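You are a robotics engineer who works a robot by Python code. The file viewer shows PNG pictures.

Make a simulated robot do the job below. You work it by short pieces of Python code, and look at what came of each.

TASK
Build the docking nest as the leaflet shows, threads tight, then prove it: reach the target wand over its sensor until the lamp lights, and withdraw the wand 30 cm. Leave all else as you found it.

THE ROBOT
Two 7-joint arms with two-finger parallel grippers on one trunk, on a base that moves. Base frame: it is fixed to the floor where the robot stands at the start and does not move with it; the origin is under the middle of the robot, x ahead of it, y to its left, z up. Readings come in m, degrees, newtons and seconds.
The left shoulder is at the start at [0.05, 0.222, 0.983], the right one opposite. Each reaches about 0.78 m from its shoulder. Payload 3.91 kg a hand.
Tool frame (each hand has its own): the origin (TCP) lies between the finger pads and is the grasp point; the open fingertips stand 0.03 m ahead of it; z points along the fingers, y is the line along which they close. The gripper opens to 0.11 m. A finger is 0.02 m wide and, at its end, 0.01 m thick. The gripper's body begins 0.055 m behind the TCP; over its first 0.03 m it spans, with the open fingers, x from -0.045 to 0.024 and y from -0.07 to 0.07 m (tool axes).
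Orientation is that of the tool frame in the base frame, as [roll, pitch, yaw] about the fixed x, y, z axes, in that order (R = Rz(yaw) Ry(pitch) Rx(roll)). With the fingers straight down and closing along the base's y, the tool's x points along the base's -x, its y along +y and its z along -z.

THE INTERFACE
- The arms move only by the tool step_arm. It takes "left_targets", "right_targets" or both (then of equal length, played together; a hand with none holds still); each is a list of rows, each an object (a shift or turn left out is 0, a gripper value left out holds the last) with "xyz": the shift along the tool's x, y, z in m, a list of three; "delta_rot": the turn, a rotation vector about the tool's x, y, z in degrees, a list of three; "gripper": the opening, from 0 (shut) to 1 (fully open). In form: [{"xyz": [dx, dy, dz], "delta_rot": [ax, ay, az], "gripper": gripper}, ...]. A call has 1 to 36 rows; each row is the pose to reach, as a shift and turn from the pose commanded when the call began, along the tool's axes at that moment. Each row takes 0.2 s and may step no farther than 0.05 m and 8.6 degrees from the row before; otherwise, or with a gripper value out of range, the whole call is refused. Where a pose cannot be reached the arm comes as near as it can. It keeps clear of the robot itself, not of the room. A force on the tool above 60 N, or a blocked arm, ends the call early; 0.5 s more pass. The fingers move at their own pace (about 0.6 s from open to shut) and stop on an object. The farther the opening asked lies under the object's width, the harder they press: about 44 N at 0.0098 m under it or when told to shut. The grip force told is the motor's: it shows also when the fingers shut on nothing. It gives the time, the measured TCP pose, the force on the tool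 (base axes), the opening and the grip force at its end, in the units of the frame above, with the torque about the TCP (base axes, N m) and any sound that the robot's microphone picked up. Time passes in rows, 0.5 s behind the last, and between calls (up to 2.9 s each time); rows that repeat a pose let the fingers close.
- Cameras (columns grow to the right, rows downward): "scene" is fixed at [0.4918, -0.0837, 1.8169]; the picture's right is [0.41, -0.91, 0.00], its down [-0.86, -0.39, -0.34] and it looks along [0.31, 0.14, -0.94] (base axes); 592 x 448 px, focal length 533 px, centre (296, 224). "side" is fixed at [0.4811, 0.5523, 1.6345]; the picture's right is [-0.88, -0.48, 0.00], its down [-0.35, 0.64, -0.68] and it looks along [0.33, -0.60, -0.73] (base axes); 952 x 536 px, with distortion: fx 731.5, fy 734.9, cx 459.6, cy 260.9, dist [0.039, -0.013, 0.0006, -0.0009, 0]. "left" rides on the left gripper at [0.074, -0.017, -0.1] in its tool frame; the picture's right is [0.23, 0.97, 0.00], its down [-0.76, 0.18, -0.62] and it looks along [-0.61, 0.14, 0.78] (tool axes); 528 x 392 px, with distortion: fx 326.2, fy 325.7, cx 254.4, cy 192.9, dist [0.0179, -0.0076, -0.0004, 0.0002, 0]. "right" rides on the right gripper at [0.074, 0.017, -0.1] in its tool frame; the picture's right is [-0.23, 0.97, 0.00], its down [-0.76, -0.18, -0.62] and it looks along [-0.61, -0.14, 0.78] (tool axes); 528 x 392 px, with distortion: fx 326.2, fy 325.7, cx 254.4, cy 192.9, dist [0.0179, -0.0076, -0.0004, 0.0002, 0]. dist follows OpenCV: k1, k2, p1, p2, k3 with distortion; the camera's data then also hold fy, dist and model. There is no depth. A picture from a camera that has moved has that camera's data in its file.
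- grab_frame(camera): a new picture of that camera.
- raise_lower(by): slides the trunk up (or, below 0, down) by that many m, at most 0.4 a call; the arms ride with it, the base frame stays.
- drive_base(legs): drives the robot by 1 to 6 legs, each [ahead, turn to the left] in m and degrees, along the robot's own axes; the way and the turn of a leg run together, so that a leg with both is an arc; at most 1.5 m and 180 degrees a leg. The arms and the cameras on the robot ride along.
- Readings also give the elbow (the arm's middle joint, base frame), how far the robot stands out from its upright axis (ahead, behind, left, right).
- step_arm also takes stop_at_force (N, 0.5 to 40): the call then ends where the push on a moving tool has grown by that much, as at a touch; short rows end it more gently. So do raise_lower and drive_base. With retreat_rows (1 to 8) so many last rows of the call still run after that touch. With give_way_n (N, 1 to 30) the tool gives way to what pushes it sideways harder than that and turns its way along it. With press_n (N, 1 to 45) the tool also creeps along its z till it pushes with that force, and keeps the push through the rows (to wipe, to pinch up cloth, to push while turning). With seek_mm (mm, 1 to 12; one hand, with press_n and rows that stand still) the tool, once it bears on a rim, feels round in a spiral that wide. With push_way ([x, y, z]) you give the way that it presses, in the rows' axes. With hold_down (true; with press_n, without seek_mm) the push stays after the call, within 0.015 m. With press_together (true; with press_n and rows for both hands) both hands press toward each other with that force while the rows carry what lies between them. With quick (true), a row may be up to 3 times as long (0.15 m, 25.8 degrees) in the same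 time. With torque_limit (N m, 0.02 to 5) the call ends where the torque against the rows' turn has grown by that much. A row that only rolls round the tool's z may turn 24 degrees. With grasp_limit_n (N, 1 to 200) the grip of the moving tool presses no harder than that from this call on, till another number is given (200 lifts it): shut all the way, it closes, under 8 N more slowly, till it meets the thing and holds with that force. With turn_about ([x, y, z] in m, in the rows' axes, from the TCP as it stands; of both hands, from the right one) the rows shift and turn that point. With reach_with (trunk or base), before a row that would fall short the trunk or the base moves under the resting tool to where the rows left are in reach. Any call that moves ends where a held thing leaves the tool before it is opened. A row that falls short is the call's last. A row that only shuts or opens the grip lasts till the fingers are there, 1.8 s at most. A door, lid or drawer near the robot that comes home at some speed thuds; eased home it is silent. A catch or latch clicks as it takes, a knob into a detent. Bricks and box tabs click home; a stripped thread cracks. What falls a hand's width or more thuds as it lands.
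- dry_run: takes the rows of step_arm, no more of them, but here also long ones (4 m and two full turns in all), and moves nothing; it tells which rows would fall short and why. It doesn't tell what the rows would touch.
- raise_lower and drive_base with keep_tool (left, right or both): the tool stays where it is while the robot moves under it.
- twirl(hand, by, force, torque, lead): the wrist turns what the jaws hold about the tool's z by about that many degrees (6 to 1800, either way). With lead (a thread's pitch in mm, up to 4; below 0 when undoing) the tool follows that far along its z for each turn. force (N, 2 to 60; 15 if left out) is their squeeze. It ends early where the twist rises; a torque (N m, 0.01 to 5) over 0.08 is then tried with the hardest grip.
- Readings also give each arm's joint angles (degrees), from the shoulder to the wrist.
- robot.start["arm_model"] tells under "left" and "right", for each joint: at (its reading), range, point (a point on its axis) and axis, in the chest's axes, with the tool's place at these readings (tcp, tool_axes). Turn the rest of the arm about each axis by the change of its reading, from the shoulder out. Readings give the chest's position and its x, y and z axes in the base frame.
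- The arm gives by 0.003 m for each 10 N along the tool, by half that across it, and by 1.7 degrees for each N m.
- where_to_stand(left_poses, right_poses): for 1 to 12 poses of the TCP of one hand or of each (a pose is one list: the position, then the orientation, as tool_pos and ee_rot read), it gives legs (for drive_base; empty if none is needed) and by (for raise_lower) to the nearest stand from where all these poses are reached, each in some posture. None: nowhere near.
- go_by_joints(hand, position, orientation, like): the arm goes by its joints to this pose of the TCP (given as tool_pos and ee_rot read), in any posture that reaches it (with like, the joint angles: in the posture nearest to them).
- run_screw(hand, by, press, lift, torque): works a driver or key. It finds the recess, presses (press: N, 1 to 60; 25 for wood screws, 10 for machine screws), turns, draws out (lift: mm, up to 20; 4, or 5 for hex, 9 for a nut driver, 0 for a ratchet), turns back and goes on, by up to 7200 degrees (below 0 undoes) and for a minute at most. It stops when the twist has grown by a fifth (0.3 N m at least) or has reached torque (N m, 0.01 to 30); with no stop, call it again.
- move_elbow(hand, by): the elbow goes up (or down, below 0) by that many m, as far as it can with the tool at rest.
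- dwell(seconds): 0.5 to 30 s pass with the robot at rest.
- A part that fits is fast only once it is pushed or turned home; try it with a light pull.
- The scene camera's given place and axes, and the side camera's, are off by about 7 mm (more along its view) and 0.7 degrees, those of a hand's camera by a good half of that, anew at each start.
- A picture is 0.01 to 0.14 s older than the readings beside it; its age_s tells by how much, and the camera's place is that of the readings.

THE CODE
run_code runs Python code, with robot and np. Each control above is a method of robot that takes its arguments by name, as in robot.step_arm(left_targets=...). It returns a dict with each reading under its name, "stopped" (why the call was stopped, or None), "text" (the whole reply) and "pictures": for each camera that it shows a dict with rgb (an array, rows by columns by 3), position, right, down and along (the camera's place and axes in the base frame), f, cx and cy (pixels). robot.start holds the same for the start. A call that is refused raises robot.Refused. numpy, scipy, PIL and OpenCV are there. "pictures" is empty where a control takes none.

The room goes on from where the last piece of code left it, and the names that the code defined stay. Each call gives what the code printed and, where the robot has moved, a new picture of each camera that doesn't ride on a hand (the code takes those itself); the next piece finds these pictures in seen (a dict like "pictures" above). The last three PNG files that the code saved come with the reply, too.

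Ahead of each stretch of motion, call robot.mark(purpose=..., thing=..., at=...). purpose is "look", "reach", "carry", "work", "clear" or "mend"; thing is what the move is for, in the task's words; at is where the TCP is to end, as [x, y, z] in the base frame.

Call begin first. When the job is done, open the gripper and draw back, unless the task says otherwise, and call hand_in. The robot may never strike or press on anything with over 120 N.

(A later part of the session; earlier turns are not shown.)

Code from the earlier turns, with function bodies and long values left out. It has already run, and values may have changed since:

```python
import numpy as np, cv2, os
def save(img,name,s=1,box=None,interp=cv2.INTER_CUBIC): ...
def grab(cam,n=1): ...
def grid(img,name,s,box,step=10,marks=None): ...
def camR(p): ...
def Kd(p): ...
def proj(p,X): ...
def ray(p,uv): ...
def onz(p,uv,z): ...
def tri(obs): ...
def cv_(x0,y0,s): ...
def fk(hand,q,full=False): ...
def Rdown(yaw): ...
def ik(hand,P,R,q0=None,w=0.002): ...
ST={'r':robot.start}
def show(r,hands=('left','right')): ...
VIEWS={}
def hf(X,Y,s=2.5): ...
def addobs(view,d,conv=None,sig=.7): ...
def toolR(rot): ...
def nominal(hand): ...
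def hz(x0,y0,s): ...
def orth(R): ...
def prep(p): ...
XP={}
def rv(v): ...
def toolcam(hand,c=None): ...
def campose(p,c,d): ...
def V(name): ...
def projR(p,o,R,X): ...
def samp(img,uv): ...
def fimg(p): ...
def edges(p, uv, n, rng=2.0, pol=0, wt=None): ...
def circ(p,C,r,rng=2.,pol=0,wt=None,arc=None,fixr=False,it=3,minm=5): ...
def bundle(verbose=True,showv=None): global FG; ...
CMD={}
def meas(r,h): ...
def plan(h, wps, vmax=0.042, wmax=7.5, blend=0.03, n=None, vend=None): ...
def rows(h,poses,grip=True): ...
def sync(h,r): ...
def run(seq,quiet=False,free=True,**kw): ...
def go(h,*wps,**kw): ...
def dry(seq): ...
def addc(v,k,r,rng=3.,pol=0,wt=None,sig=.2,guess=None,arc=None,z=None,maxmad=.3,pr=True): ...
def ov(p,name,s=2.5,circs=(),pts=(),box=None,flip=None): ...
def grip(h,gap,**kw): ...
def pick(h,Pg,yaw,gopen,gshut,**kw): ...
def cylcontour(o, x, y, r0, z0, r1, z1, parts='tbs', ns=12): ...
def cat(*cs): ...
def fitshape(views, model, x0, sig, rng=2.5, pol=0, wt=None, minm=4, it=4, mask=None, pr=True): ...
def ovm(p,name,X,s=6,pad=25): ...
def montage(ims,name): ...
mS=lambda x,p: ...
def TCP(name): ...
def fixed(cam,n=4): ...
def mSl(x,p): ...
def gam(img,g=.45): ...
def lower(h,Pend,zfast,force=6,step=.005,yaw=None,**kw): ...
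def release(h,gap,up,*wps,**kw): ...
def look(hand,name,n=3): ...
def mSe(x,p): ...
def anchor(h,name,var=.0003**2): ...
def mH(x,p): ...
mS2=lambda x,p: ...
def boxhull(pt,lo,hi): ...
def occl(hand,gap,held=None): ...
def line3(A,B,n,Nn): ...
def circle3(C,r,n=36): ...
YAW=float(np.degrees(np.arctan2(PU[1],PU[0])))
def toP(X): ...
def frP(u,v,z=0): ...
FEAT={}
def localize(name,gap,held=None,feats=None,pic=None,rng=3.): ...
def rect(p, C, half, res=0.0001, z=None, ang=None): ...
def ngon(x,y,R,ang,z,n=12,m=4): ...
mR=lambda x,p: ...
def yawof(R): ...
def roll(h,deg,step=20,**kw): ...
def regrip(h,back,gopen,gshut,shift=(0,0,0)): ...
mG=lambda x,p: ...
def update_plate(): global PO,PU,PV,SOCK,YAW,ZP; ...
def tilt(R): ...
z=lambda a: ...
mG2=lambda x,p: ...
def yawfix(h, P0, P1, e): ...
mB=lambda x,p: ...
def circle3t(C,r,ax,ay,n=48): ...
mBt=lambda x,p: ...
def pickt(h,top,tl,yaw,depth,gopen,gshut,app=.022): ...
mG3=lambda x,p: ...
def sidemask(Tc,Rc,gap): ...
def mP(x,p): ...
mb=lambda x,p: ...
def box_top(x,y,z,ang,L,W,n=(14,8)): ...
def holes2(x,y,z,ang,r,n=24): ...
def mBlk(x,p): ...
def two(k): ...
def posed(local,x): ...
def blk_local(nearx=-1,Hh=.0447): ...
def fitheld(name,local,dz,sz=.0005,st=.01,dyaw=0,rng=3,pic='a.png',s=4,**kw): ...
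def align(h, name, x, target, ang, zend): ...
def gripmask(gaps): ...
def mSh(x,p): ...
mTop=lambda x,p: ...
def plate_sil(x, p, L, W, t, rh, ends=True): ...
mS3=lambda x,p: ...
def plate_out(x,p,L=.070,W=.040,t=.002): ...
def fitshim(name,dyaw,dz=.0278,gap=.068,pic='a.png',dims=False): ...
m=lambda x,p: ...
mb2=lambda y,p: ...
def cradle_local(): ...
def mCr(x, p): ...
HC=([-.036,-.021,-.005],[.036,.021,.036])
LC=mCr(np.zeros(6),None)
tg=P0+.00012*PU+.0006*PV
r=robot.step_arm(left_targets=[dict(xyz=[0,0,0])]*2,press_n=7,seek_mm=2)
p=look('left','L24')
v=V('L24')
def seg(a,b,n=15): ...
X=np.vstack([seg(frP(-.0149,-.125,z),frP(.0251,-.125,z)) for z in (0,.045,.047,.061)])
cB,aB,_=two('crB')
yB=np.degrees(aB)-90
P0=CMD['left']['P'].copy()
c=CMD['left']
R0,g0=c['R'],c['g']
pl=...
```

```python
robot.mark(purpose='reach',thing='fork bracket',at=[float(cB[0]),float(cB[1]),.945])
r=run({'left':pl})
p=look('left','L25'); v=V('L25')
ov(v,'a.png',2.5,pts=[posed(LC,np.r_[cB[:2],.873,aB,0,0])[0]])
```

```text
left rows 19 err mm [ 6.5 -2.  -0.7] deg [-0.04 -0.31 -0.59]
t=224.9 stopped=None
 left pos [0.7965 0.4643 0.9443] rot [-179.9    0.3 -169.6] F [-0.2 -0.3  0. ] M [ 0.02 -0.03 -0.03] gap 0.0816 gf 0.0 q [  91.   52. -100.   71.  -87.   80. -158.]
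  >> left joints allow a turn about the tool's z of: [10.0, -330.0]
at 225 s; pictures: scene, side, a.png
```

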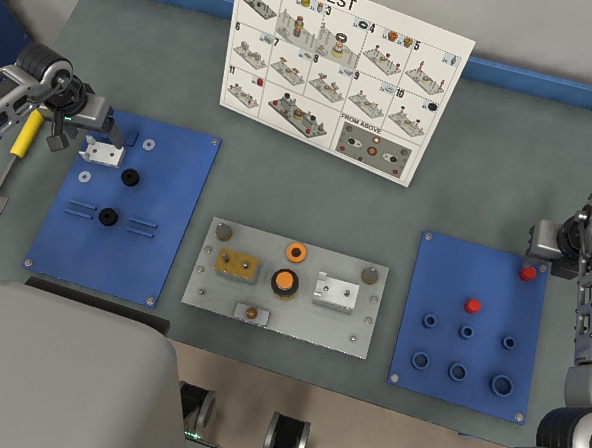

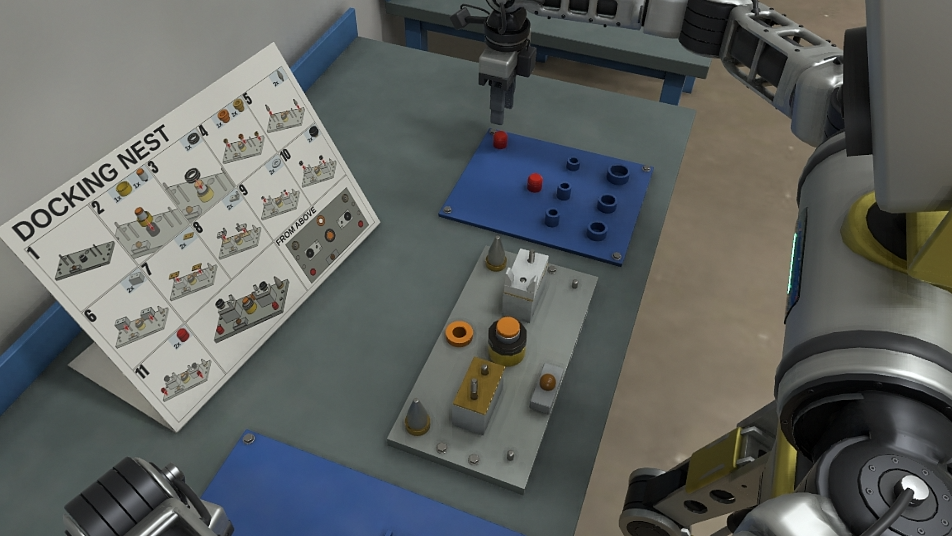

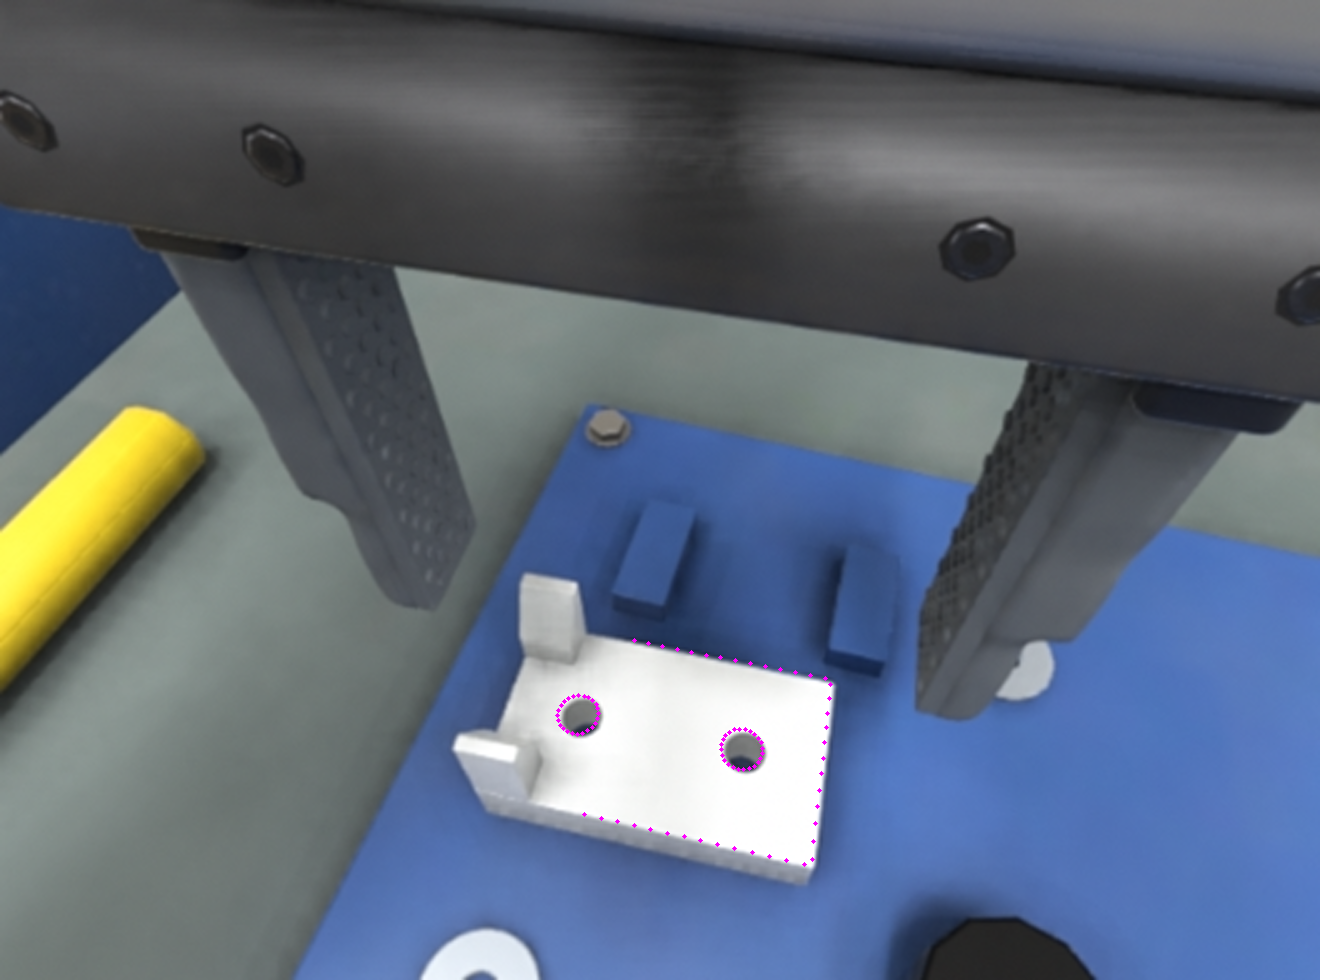

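```python
xb=fitshape([v],lambda x,p:posed(LC,x),np.r_[cB[:2],.873,aB,0,0],[.003,.003,.002,.03,.02,.02],rng=3)
print(xb[:3],np.degrees(xb[3:])); ovm(v,'a.png',posed(LC,xb)[0],5)
print(CMD['left'],TCP('L25')[0])
print([ (j['range']) for j in robot.start['arm_model']['left']['joints']] if 'joints' in robot.start['arm_model']['left'] else robot.start['arm_model']['left'])
```

```text
fit [ 790.11  465.56  871.96 1756.29   -8.17    4.99] sd [0.09 0.04 0.22 3.06 8.28 4.98] | mad [(0.11, 88)]
[0.7901 0.4656 0.872 ] [100.6281  -0.4681   0.2859]
{'P': array([0.7965, 0.4643, 0.9443]), 'R': array([[-0.9836, -0.1805,  0.0055],
       [-0.1805,  0.9836, -0.0008],
       [-0.0052, -0.0017, -1.    ]]), 'g': 0.7454545454545455, 'var': 4.9e-07} [0.7958 0.4644 0.9446]
{'at': [127.63, 31.49, -83.88, 87.28, -56.47, 115.16, -114.68], 'range': [[-66.0, 170.0], [-23.0, 147.0], [-147.0, 147.0], [2.0, 144.0], [-164.0, 164.0], [-115.0, 115.0], [-172.0, 172.0]], 'point': [[0.05, 0.1578, 0.0], [0.05, 0.2222, 0.0], [0.1103, 0.2689, 0.0465], [0.2579, 0.3607, 0.163], [0.3059, 0.2962, 0.2122], [0.3799, 0.1352, 0.2956], [0.38, 0.1352, 0.2406]], 'axis': [[0.0, -1.0, 0.0], [-0.6105, 0.0, 0.792], [-0.6754, -0.5223, -0.5206], [0.6512, -0.0909, -0.7535], [-0.3778, 0.8222, -0.4258], [0.9084, 0.4182, 0.0015], [-0.0016, 0.0, 1.0]], 'slides': [False, False, False, False, False, False, False], 'tcp': [0.3802, 0.1352, 0.1056], 'tool_axes': [[-1.0, -0.0007, -0.0016], [-0.0007, 1.0, 0.0], [0.0016, 0.0, -1.0]]}
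at 225 s; pictures: a.png
```

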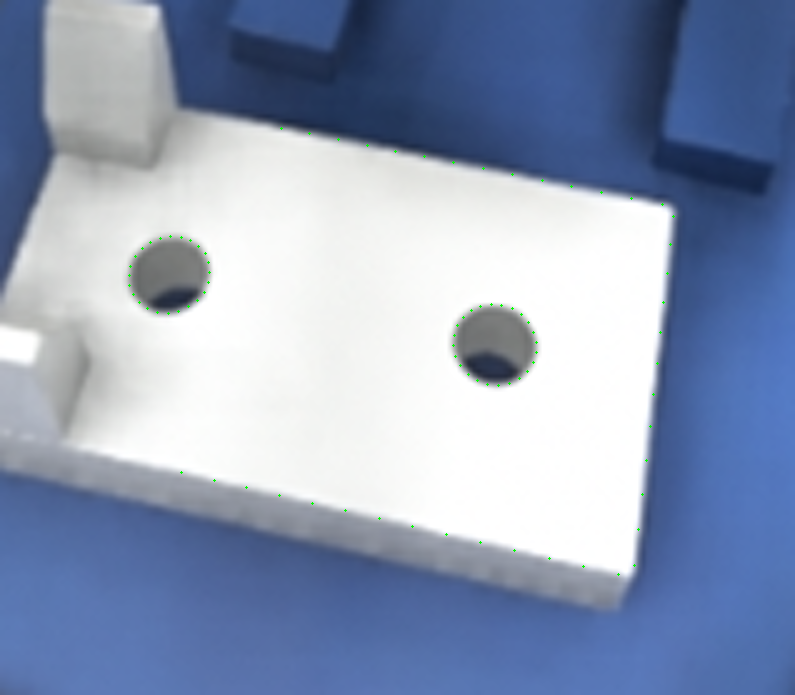

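```python
Pg=np.r_[xb[:2],.893]; yB=np.degrees(xb[3])-90
robot.mark(purpose='reach',thing='fork bracket',at=[float(a) for a in Pg])
anchor('left','L25')
r=pick('left',Pg,yB,.082,.059)
p=look('left','L26'); x=fitheld('L26',LC,.021,dyaw=90,pic='b.png'); save(p['rgb'][::-1,::-1].copy(),'a.png',2.5)
```

```text
left rows 6 err mm [-0.   1.   0.6] deg [ 0.45 -0.22  0.27]
t=226.8 stopped=None
 left pos [0.7901 0.4666 0.8936] rot [ 179.6    0.3 -169.1] F [-0.2  0.1 -0.4] M [-0.02  0.02  0.02] gap 0.0686 gf 43.6 q [  85.   52. -101.   70.  -88.   74. -158.]
  >> left joints allow a turn about the tool's z of: [10.0, -330.0]
fit [ 789.69  466.41  872.74 1761.57    3.41   -3.85] sd [0.09 0.04 0.15 3.34 5.87 2.91] | mad [(0.07, 87)]
  part: plate mm [150.16 423.36   6.86] yaw-plate 93.73 tilt [ 0.2  -0.22] in hand [ 0.05  0.04 21.14]
at 227 s; pictures: scene, side, b.png, a.png
```

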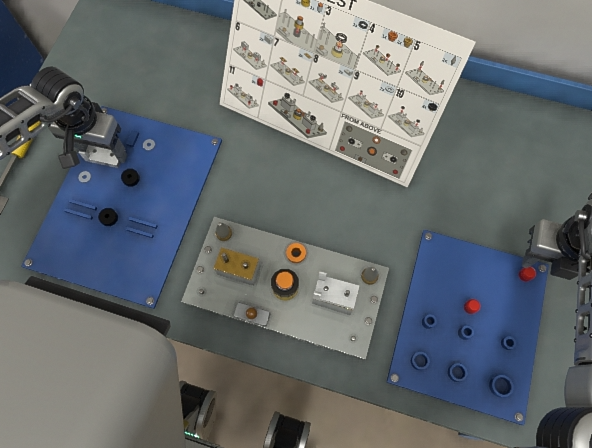

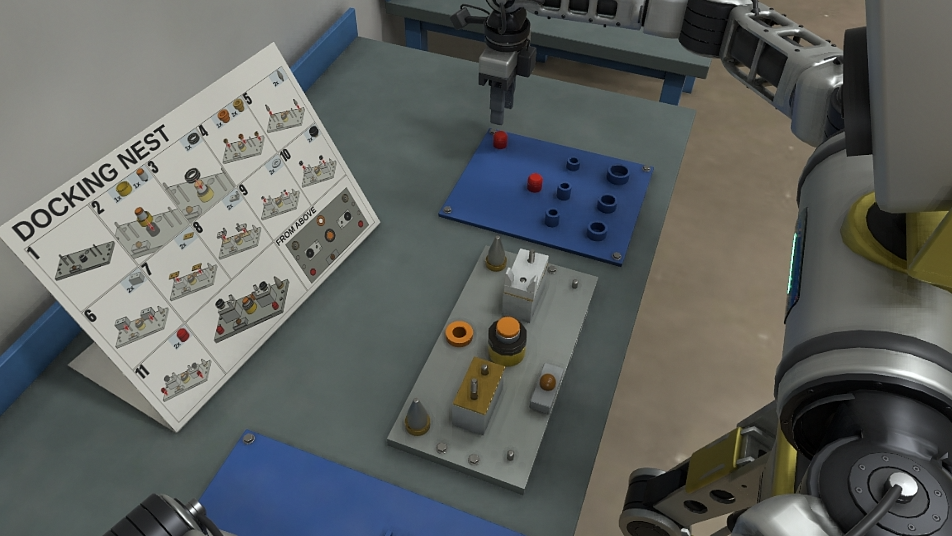

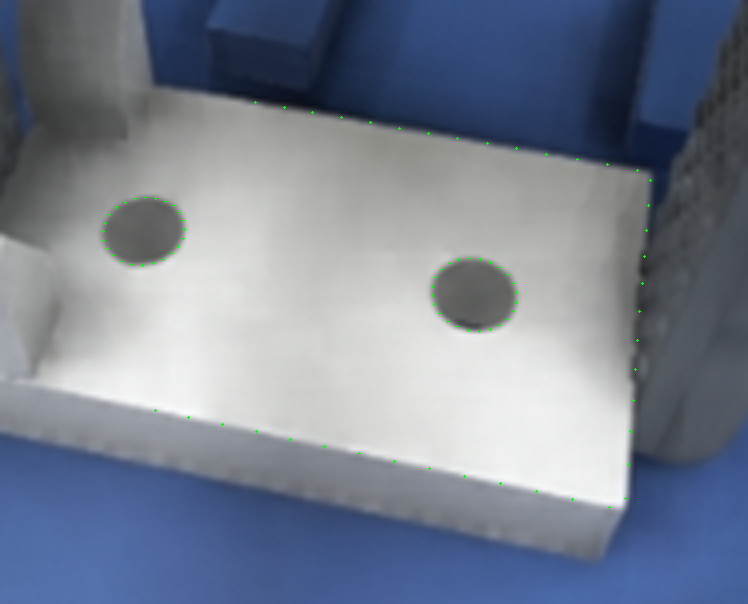

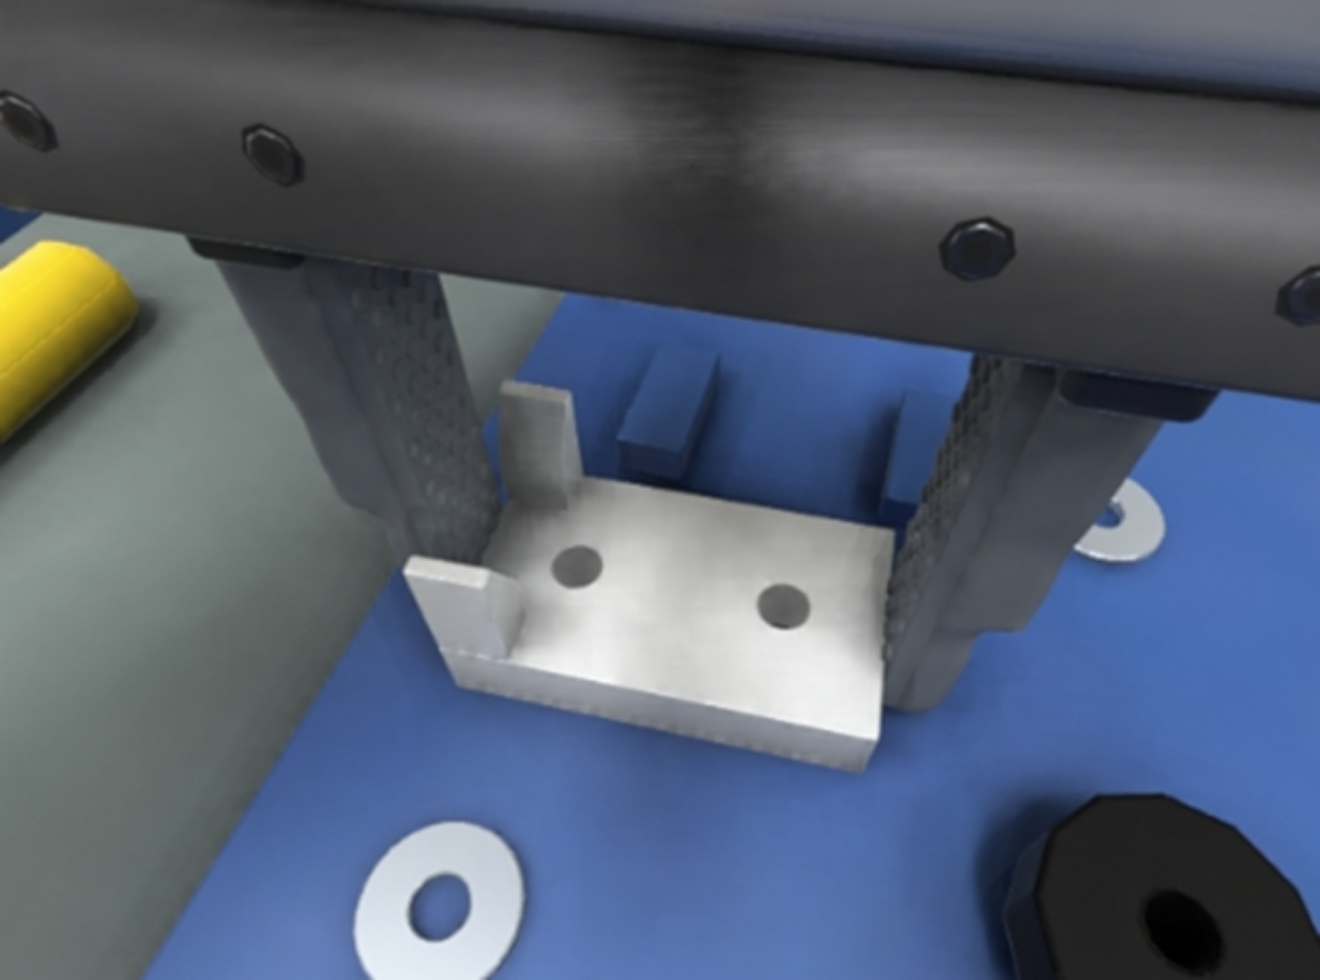

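```python
tgB=frP(.0051,.09); P0=CMD['left']['P'].copy(); yE=YAW+180
robot.mark(purpose='carry',thing='fork bracket',at=[float(tgB[0]),float(tgB[1]),.948])
pl=plan('left',[(P0+[0,0,.04],yB+3),([.775,.40,.985],60),([.72,.24,1.01],135),([tgB[0],tgB[1]+.012,1.003],yE-5),([tgB[0],tgB[1],.989],yE)],vmax=.04)
print(len(pl)); dry({'left':pl})
if len(pl)<=36:
    r=run({'left':pl})
    HB=([-0.021,-0.036,-0.005],[0.021,0.036,0.036])
    p=look('left','L27'); localize('L27',.0686,HB,feats=['eF','eN','eL','eR','sens','grom'],pic='a.png'); x=fitheld('L27',LC,.021,dyaw=90,pic='b.png')
```

```text
27
every row is in reach
left rows 27 err mm [-0.7 -0.3 -0.8] deg [ 0.3   0.04 -0.3 ]
t=232.6 stopped=None
 left pos [0.6869 0.1172 0.9882] rot [-179.7    0.     6.9] F [ 0.4 -0.8 -0.6] M [0.   0.   0.04] gap 0.0686 gf 44.0 q [ 102.   24. -103.  110.  -82.   79.   84.]
  >> left joints allow a turn about the tool's z of: [250.0, -90.0]
L27 TCP [0.6863 0.1175 0.987 ] plate mm [  3.79  90.12 121.07] rpy [  0.04  -0.49 179.8 ] d [-0.22  0.33 -1.13] sd [0.19 0.19 0.25] cmd-act [ 1.16 -0.02  1.87]
    {'sens': (11, 0.38, 0.75), 'grom': (35, -0.0, 0.21), 'eN': (15, -0.01, 0.04), 'eL': (18, -0.15, 0.15)}
fit [  686.2    117.49   965.67 -1447.53    10.3     -4.38] sd [0.09 0.03 0.16 3.22 5.57 3.17] | mad [(0.1, 86)]
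  part: plate mm [ 3.73 90.17 99.79] yaw-plate -90.14 tilt [ 0.59 -0.25] in hand [-0.06  0.07 21.28]
at 233 s; pictures: scene, side, a.png, b.png
```

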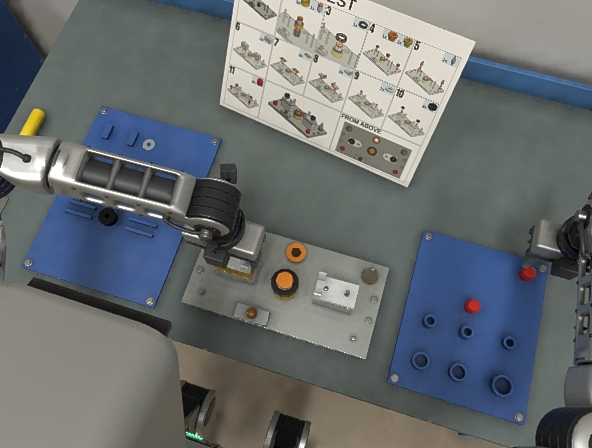

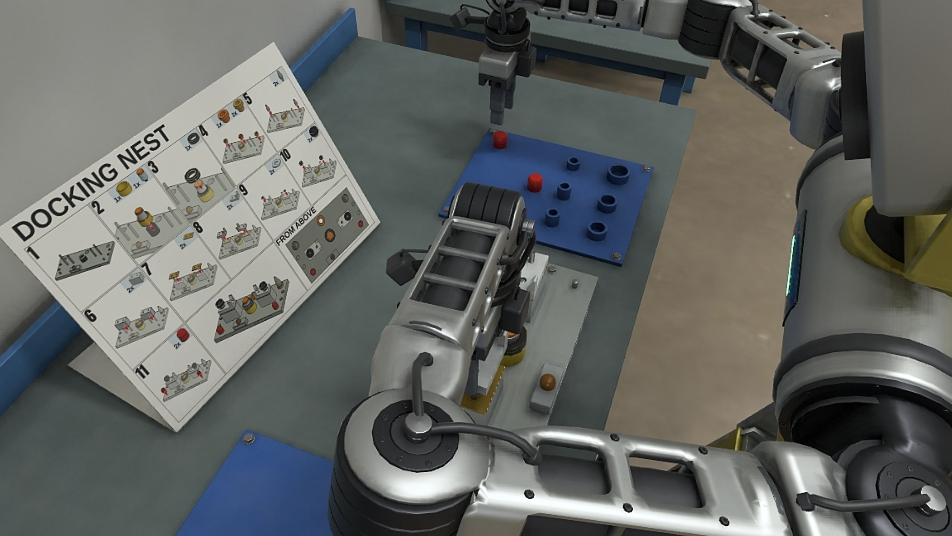

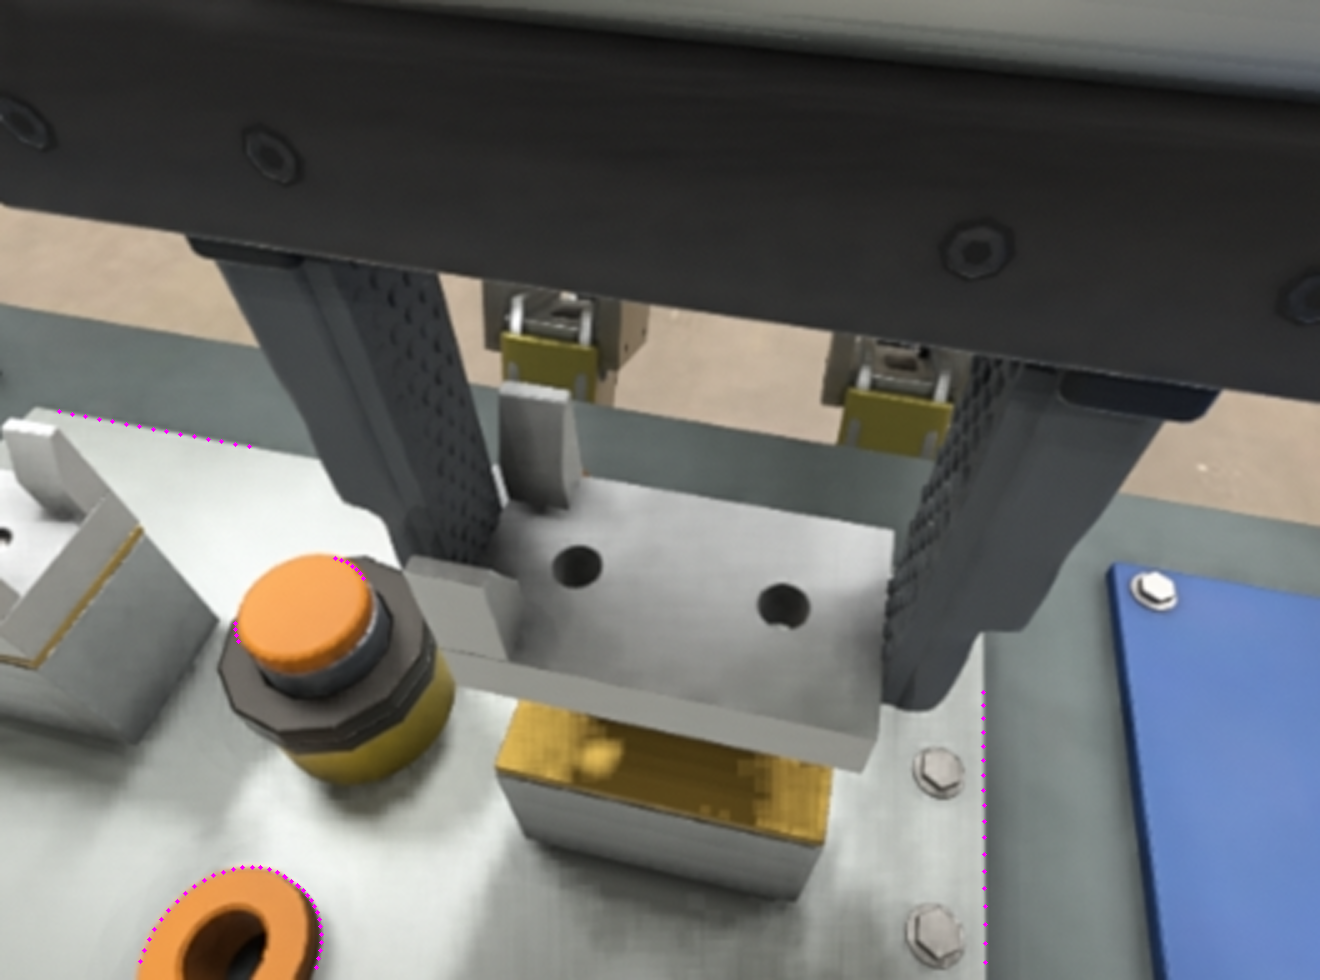

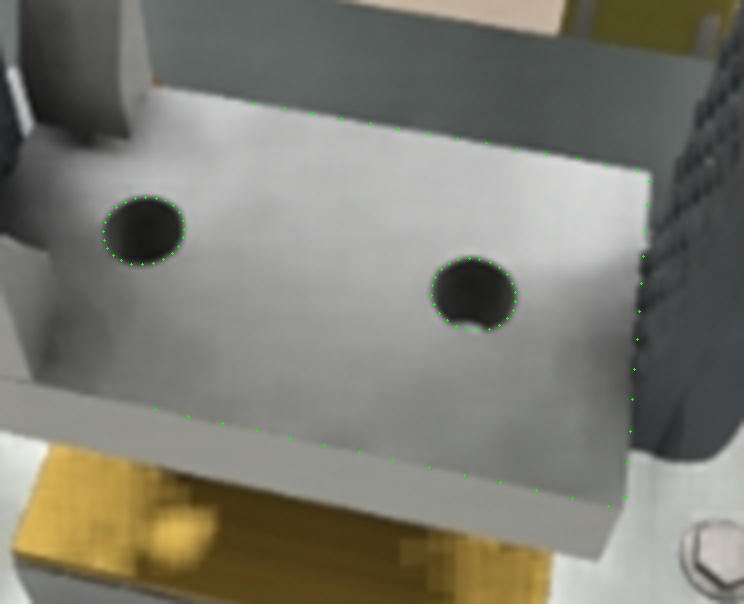

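```python
T,Rr=TCP('L27'); xx=x.copy(); xx[4:6]=np.radians(tilt(Rr)[0])
tg,Rn=align('left','L27',xx,frP(.0046,.0899),YAW-90,.943)
Rn=orth(Rn+Rr*.5)
r=lower('left',tg,1.1,force=9,step=.004,yaw=Rn)
p=look('left','L28'); localize('L28',.0686,HB,feats=['eF','eN','eL','eR','sens','grom'],pic='a.png'); x=fitheld('L28',LC,.021,dyaw=90,pic='b.png')
```

```text
shift mm [ 0.88 -0.04] turn [-0.31 -0.02  0.14]
left rows 11 err mm [1.2 0.2 7.1] deg [-0.47 -0.26  0.3 ]
t=235.6 stopped=stopped in row 11 (left hand): the force on the tool changed by as much as was asked; the commanded pose now lies on the row's line, as far along as the tool got
 left pos [0.6883 0.1176 0.9501] rot [179.6  -0.2   7.4] F [-0.4  1.   0.7] M [ 0.02 -0.03  0.03] gap 0.0686 gf 43.8 q [  98.   23. -106.  110.  -88.   75.   85.]
  >> left joints allow a turn about the tool's z of: [250.0, -90.0] | stopped in row 11 (left hand): the force on the tool changed by as much as was asked; the commanded pose now lies on the row's line, as far along as the tool got
L28 TCP [0.687  0.1179 0.9486] plate mm [ 4.55 90.5  82.72] rpy [   0.33   -0.41 -179.79] d [-0.49  0.17 -1.24] sd [0.16 0.16 0.19] cmd-act [ 0.17 -0.52  1.5 ]
    {'sens': (3, 1.14, 1.14), 'grom': (43, 0.11, 0.15), 'eN': (13, -0.16, 0.16), 'eL': (14, -0.14, 0.14)}
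fit [  686.83   117.66   926.98 -1437.33    -3.13    -7.47] sd [0.1  0.05 0.17 3.74 6.43 3.32] | mad [(0.13, 85)]
  part: plate mm [ 4.39 90.26 61.11] yaw-plate -89.56 tilt [-0.18 -0.43] in hand [-0.23  0.14 21.61]
at 236 s; pictures: scene, side, a.png, b.png
```

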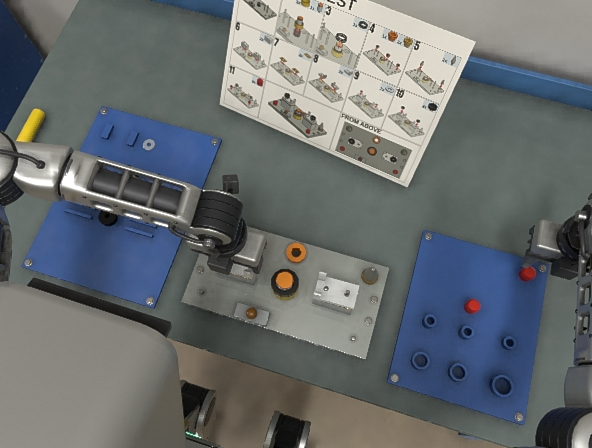

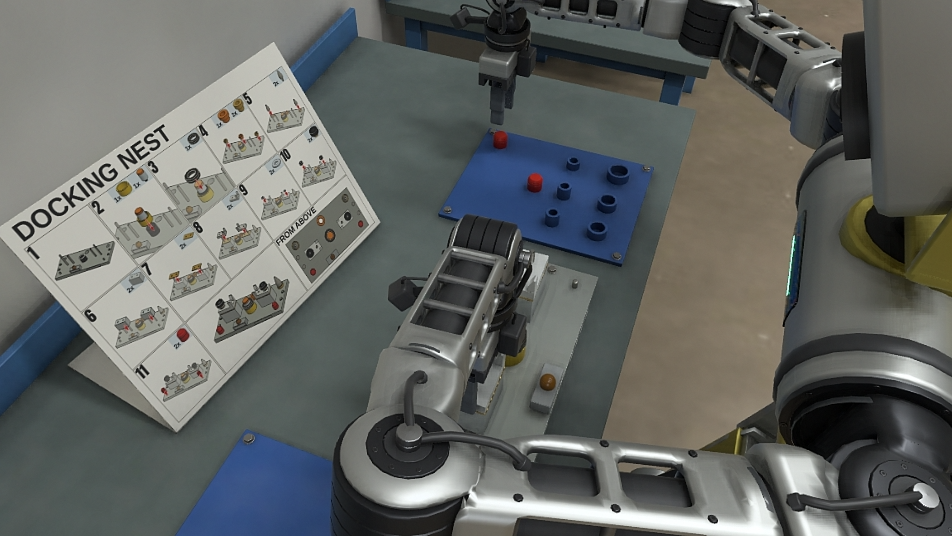

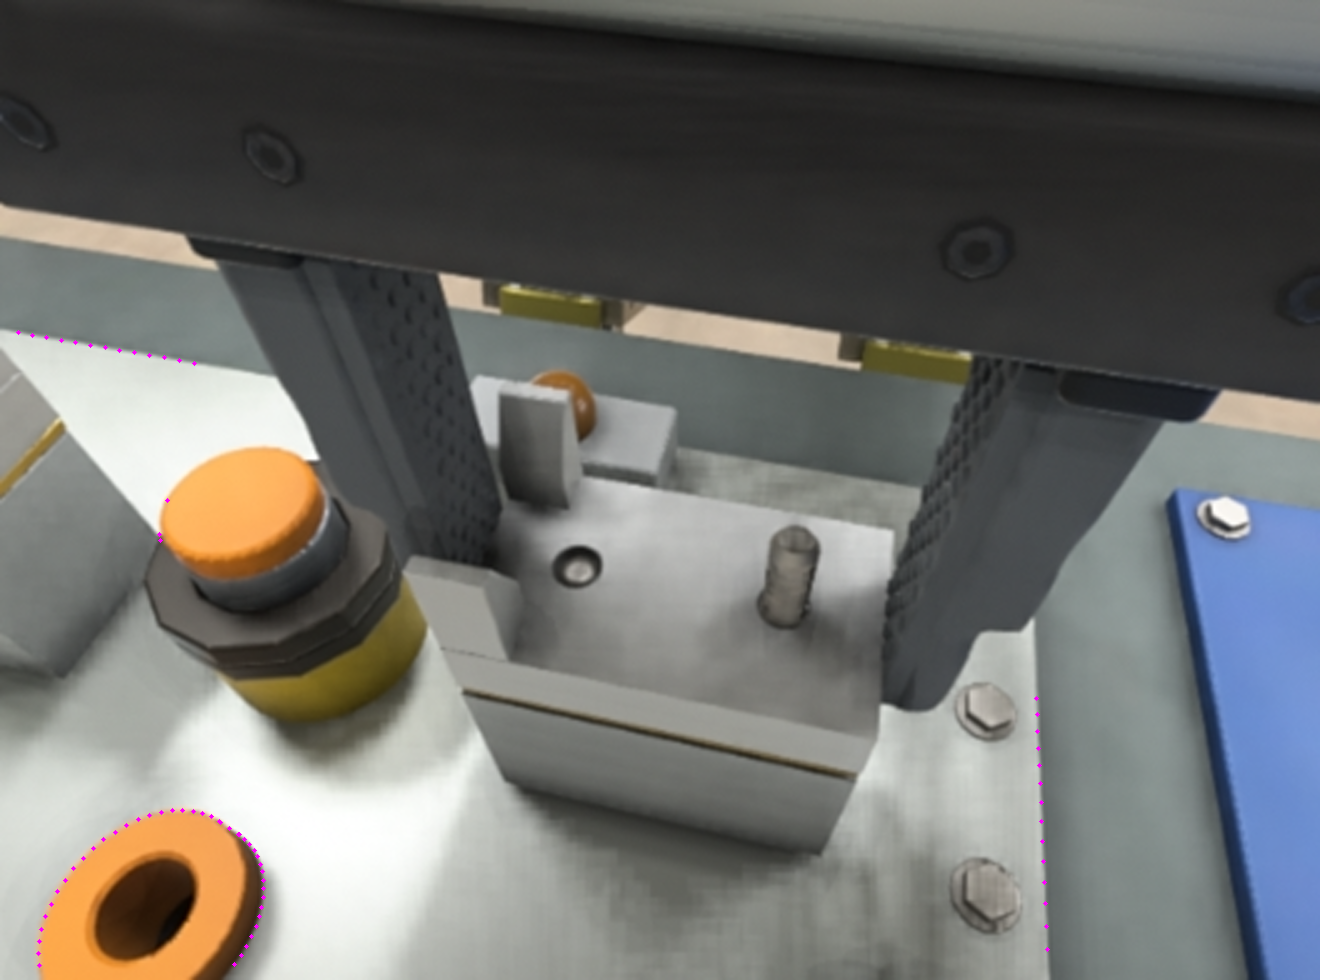

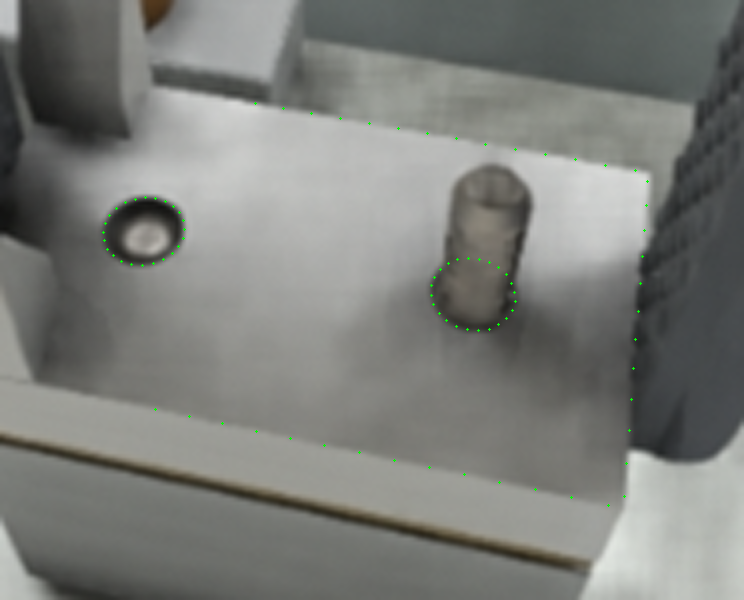

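```python
for nm in VIEWS:
    if VIEWS[nm]['hand']!='left': continue
    v=V(nm); s=''
    for k in ['wA','wB']:
        uv=proj(v,XP[k])[0]
        if 15<uv[0]<512 and 10<uv[1]<300 and (XP[k]-v['position'])@v['along']>0: s+=' %s %s d=%.3f'%(k,np.round(uv),np.linalg.norm(XP[k]-v['position']))
    if s: print(nm,s)
ims=[]
for nm,k in [('L26','wB'),('L26','wA'),('L25','wB')]:
    v=V(nm); X=np.vstack([circle3(XP[k],.012)[0],circle3(XP[k],.0045,18)[0]])
    ims.append(ovm(v,None,X,6,pad=10))
montage(ims,'a.png'); print([k for k in XP if k.startswith(('n','w'))])
```

```text
L0  wA [308. 184.] d=0.652 wB [376. 149.] d=0.637
L1  wA [325. 143.] d=0.605 wB [402. 100.] d=0.606
L2  wB [38. 34.] d=0.283
L3  wB [36. 34.] d=0.283
L4  wA [31. 39.] d=0.268
L7  wA [339. 163.] d=0.244
L8  wA [ 38. 253.] d=0.451
L10  wB [481. 251.] d=0.264
L13  wA [442. 294.] d=0.443
L15  wB [130. 119.] d=0.198
L16  wB [112. 159.] d=0.169
L19  wB [ 18. 201.] d=0.299
L25  wA [127. 131.] d=0.219
L26  wA [ 88. 187.] d=0.184 wB [352.  30.] d=0.137
['wA', 'wB', 'nutA', 'nutB']
at 236 s; pictures: a.png
```

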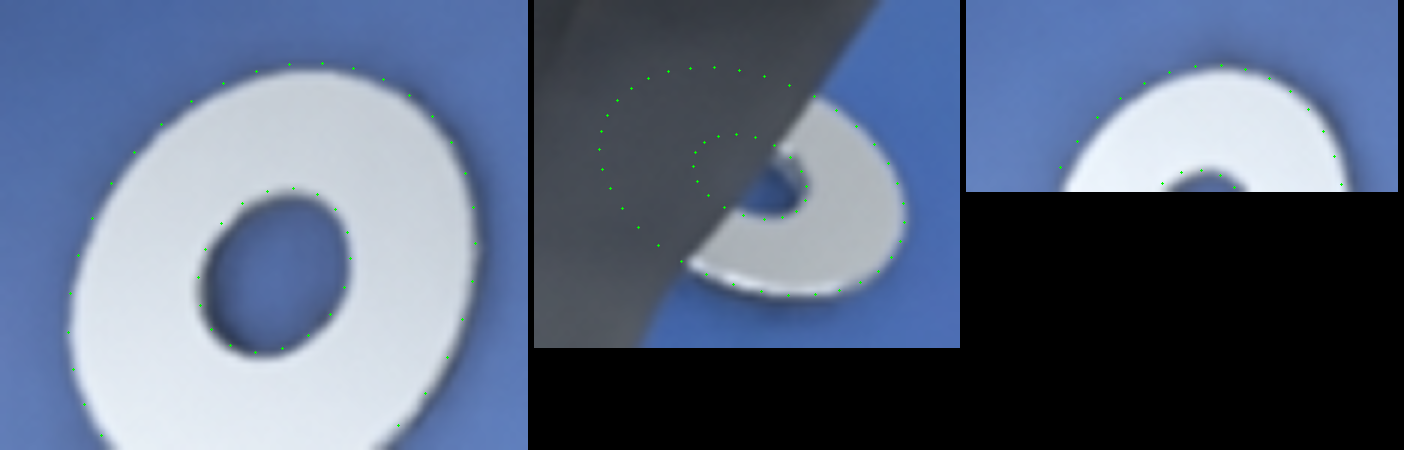

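```python
w=XP['wB']; yE=YAW+180
robot.mark(purpose='reach',thing='washer',at=[float(w[0]),float(w[1]),.89])
r=release('left',.078,.048,([.70,.22,1.0],yE,.06),([w[0]-.003,w[1]-.04,.95],yE,.034),([w[0],w[1],.906],yE,.034),vmax=.04)
p=look('left','L29'); v=V('L29')
def mW(x,p): return cat(circle3([x[0],x[1],x[2]],x[3],40),circle3([x[0],x[1],x[2]],x[4],20))
xw=fitshape([v],mW,np.r_[w,.012,.0045],[.003,.003,.001,.0002,.0002],rng=4)
ovm(v,'b.png',mW(xw,v)[0],8); save(p['rgb'][::-1,::-1].copy(),'a.png',2.5)
```

```text
left rows 14 err mm [ 0.4 -0.1 -1.1] deg [-0.12  0.19 -0.1 ]
t=239.1 stopped=None
 left pos [0.7334 0.4792 0.9049] rot [179.9   0.2   7.1] F [-0.5  0.3 -0.1] M [ 0.01  0.01 -0.03] gap 0.0337 gf 0.0 q [  92.   63. -109.   85.  -87.   73.   21.]
  >> left joints allow a turn about the tool's z of: [190.0, -150.0]
fit [733.04 478.85 860.75  11.89   4.41] sd [0.48 0.18 0.96 0.09 0.05] | mad [(0.1, 60)]
at 239 s; pictures: scene, side, b.png, a.png
```

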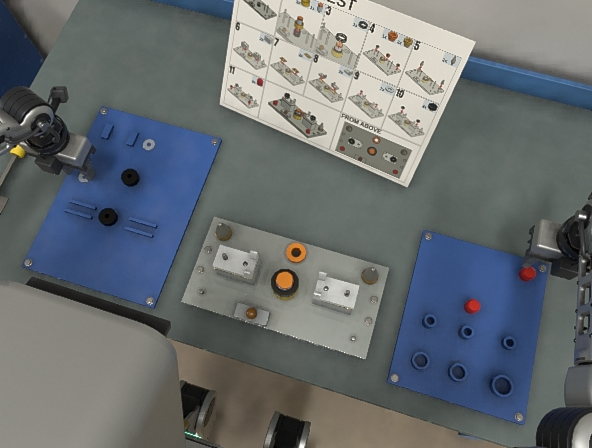

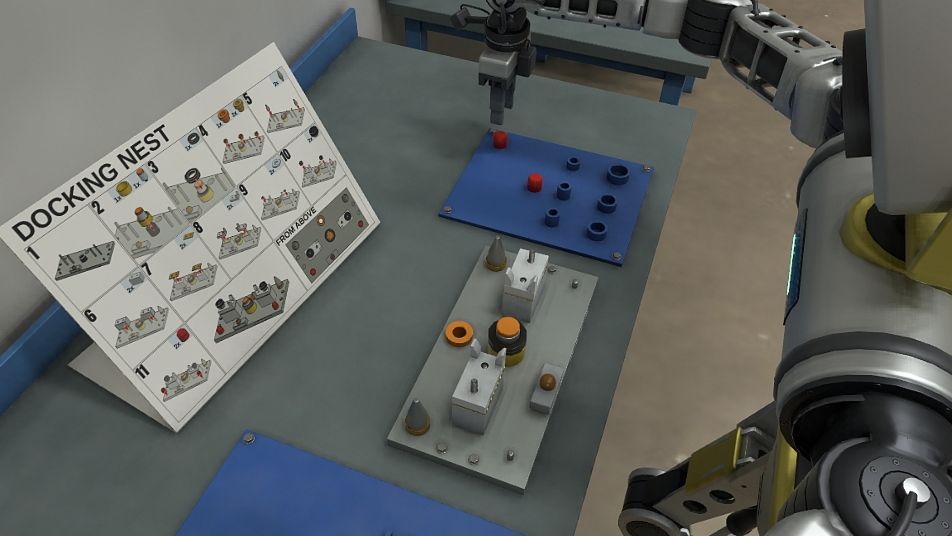

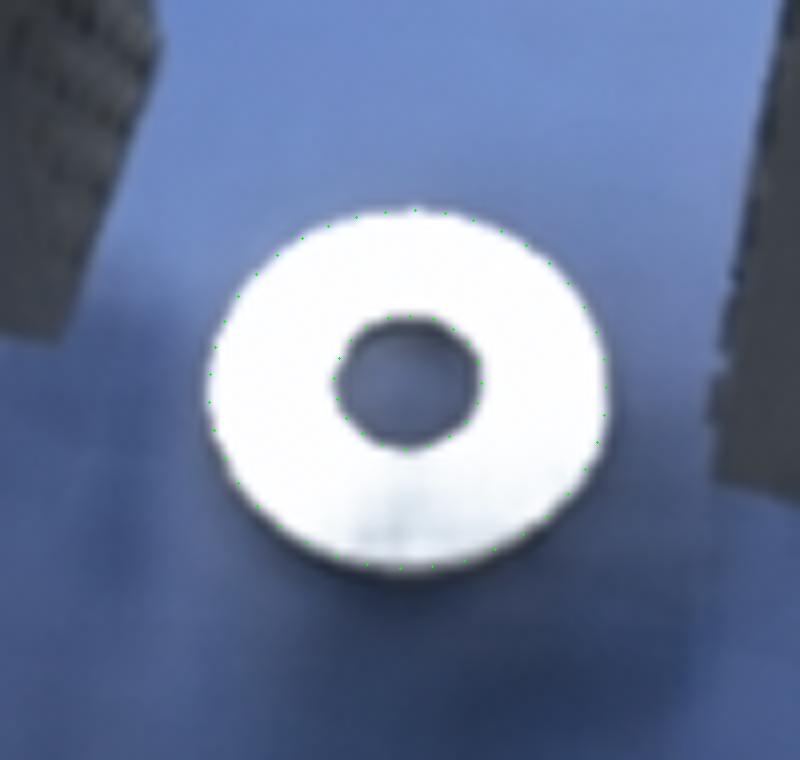

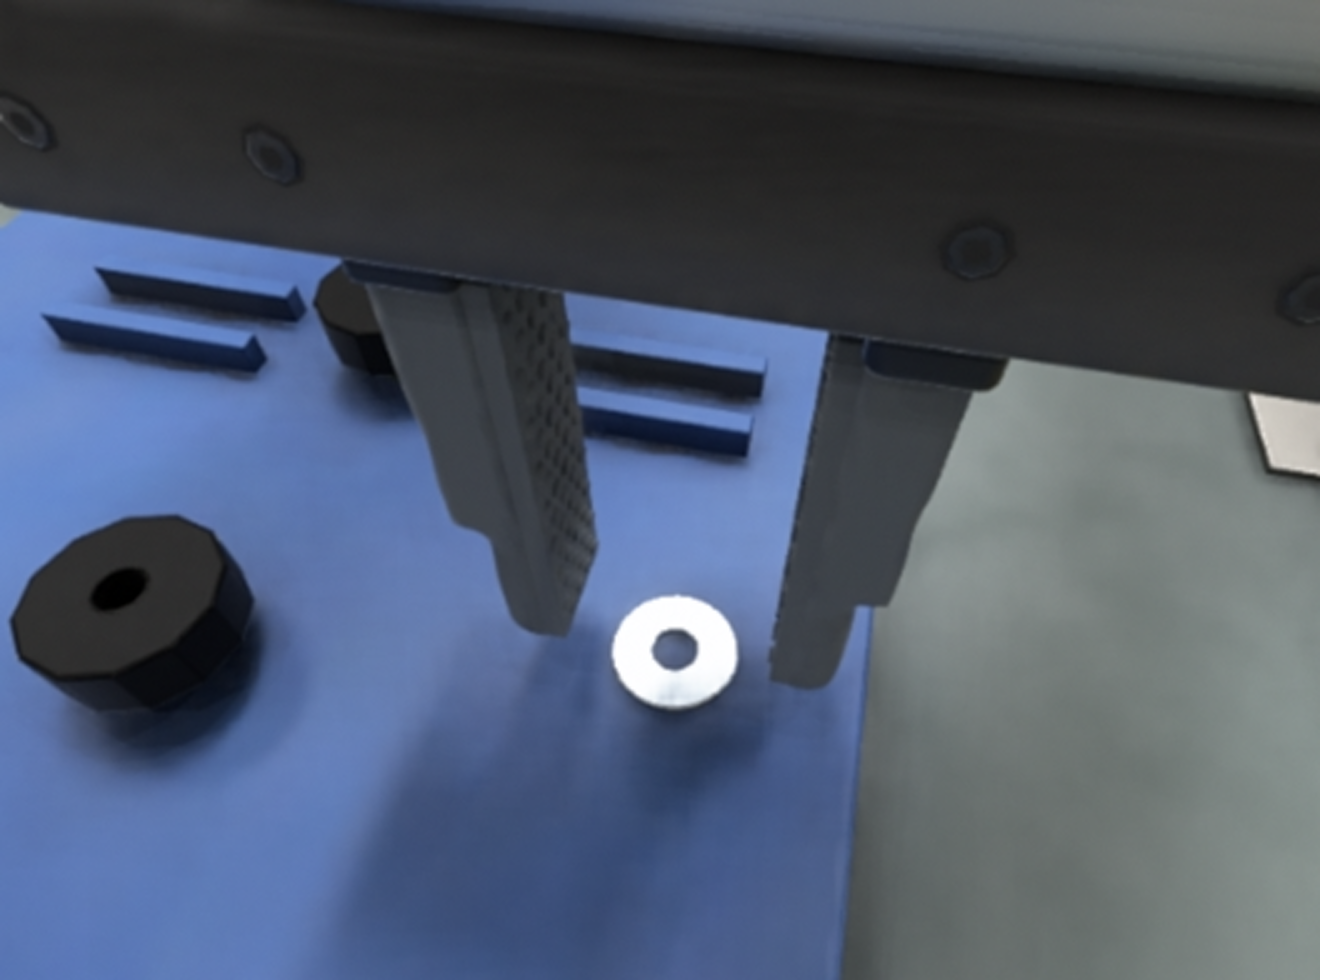

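```python
print(TCP('L29')[0],CMD['left']['P'])
anchor('left','L29')
r=lower('left',[xw[0],xw[1],.8845],1.1,force=2.5,step=.003,yaw=yE)
c=CMD['left']
r=run({'left':[(c['P'].copy(),c['R'],.018/.11)]})
p=look('left','L30'); v=V('L30'); T,Rr=TCP('L30')
xw2=fitshape([v],mW,np.r_[T+Rr@[0,0,.028],.012,.0045],[.003,.003,.002,.00005,.0002],rng=4)
print('in hand',np.round(Rr.T@(xw2[:3]-T)*1e3,2))
ovm(v,'b.png',mW(xw2,v)[0],8)
```

```text
[0.7329 0.4796 0.9045] [0.7331 0.4793 0.9057]
left rows 7 err mm [ 2.  -0.2  3.5] deg [-0.01  0.1  -0.1 ]
t=241.2 stopped=stopped in row 7 (left hand): the force on the tool changed by as much as was asked; the commanded pose now lies on the row's line, as far along as the tool got
 left pos [0.735  0.4787 0.888 ] rot [-180.     0.1    7.1] F [-0.4  0.1  1.2] M [ 0.01 -0.01  0.  ] gap 0.0337 gf 0.0 q [  90.   62. -110.   84.  -88.   70.   21.]
  >> left joints allow a turn about the tool's z of: [190.0, -150.0] | stopped in row 7 (left hand): the force on the tool changed by as much as was asked; the commanded pose now lies on the row's line, as far along as the tool got
left rows 1 err mm [ 2.  -0.1  0. ] deg [-0.01  0.1  -0.1 ]
t=241.7 stopped=None
 left pos [0.735  0.4788 0.888 ] rot [-180.     0.1    7.1] F [ 0.  -0.1  0.5] M [0.02 0.03 0.01] gap 0.0217 gf 17.0 q [  90.   62. -110.   84.  -88.   70.   21.]
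  >> left joints allow a turn about the tool's z of: [190.0, -150.0]
fit [726.86 475.63 850.87  11.99   5.79] sd [0.52 0.2  0.96 0.05 0.11] | mad [(0.27, 23)]
in hand [-7.02  2.01 37.64]
at 242 s; pictures: scene, side, b.png
```

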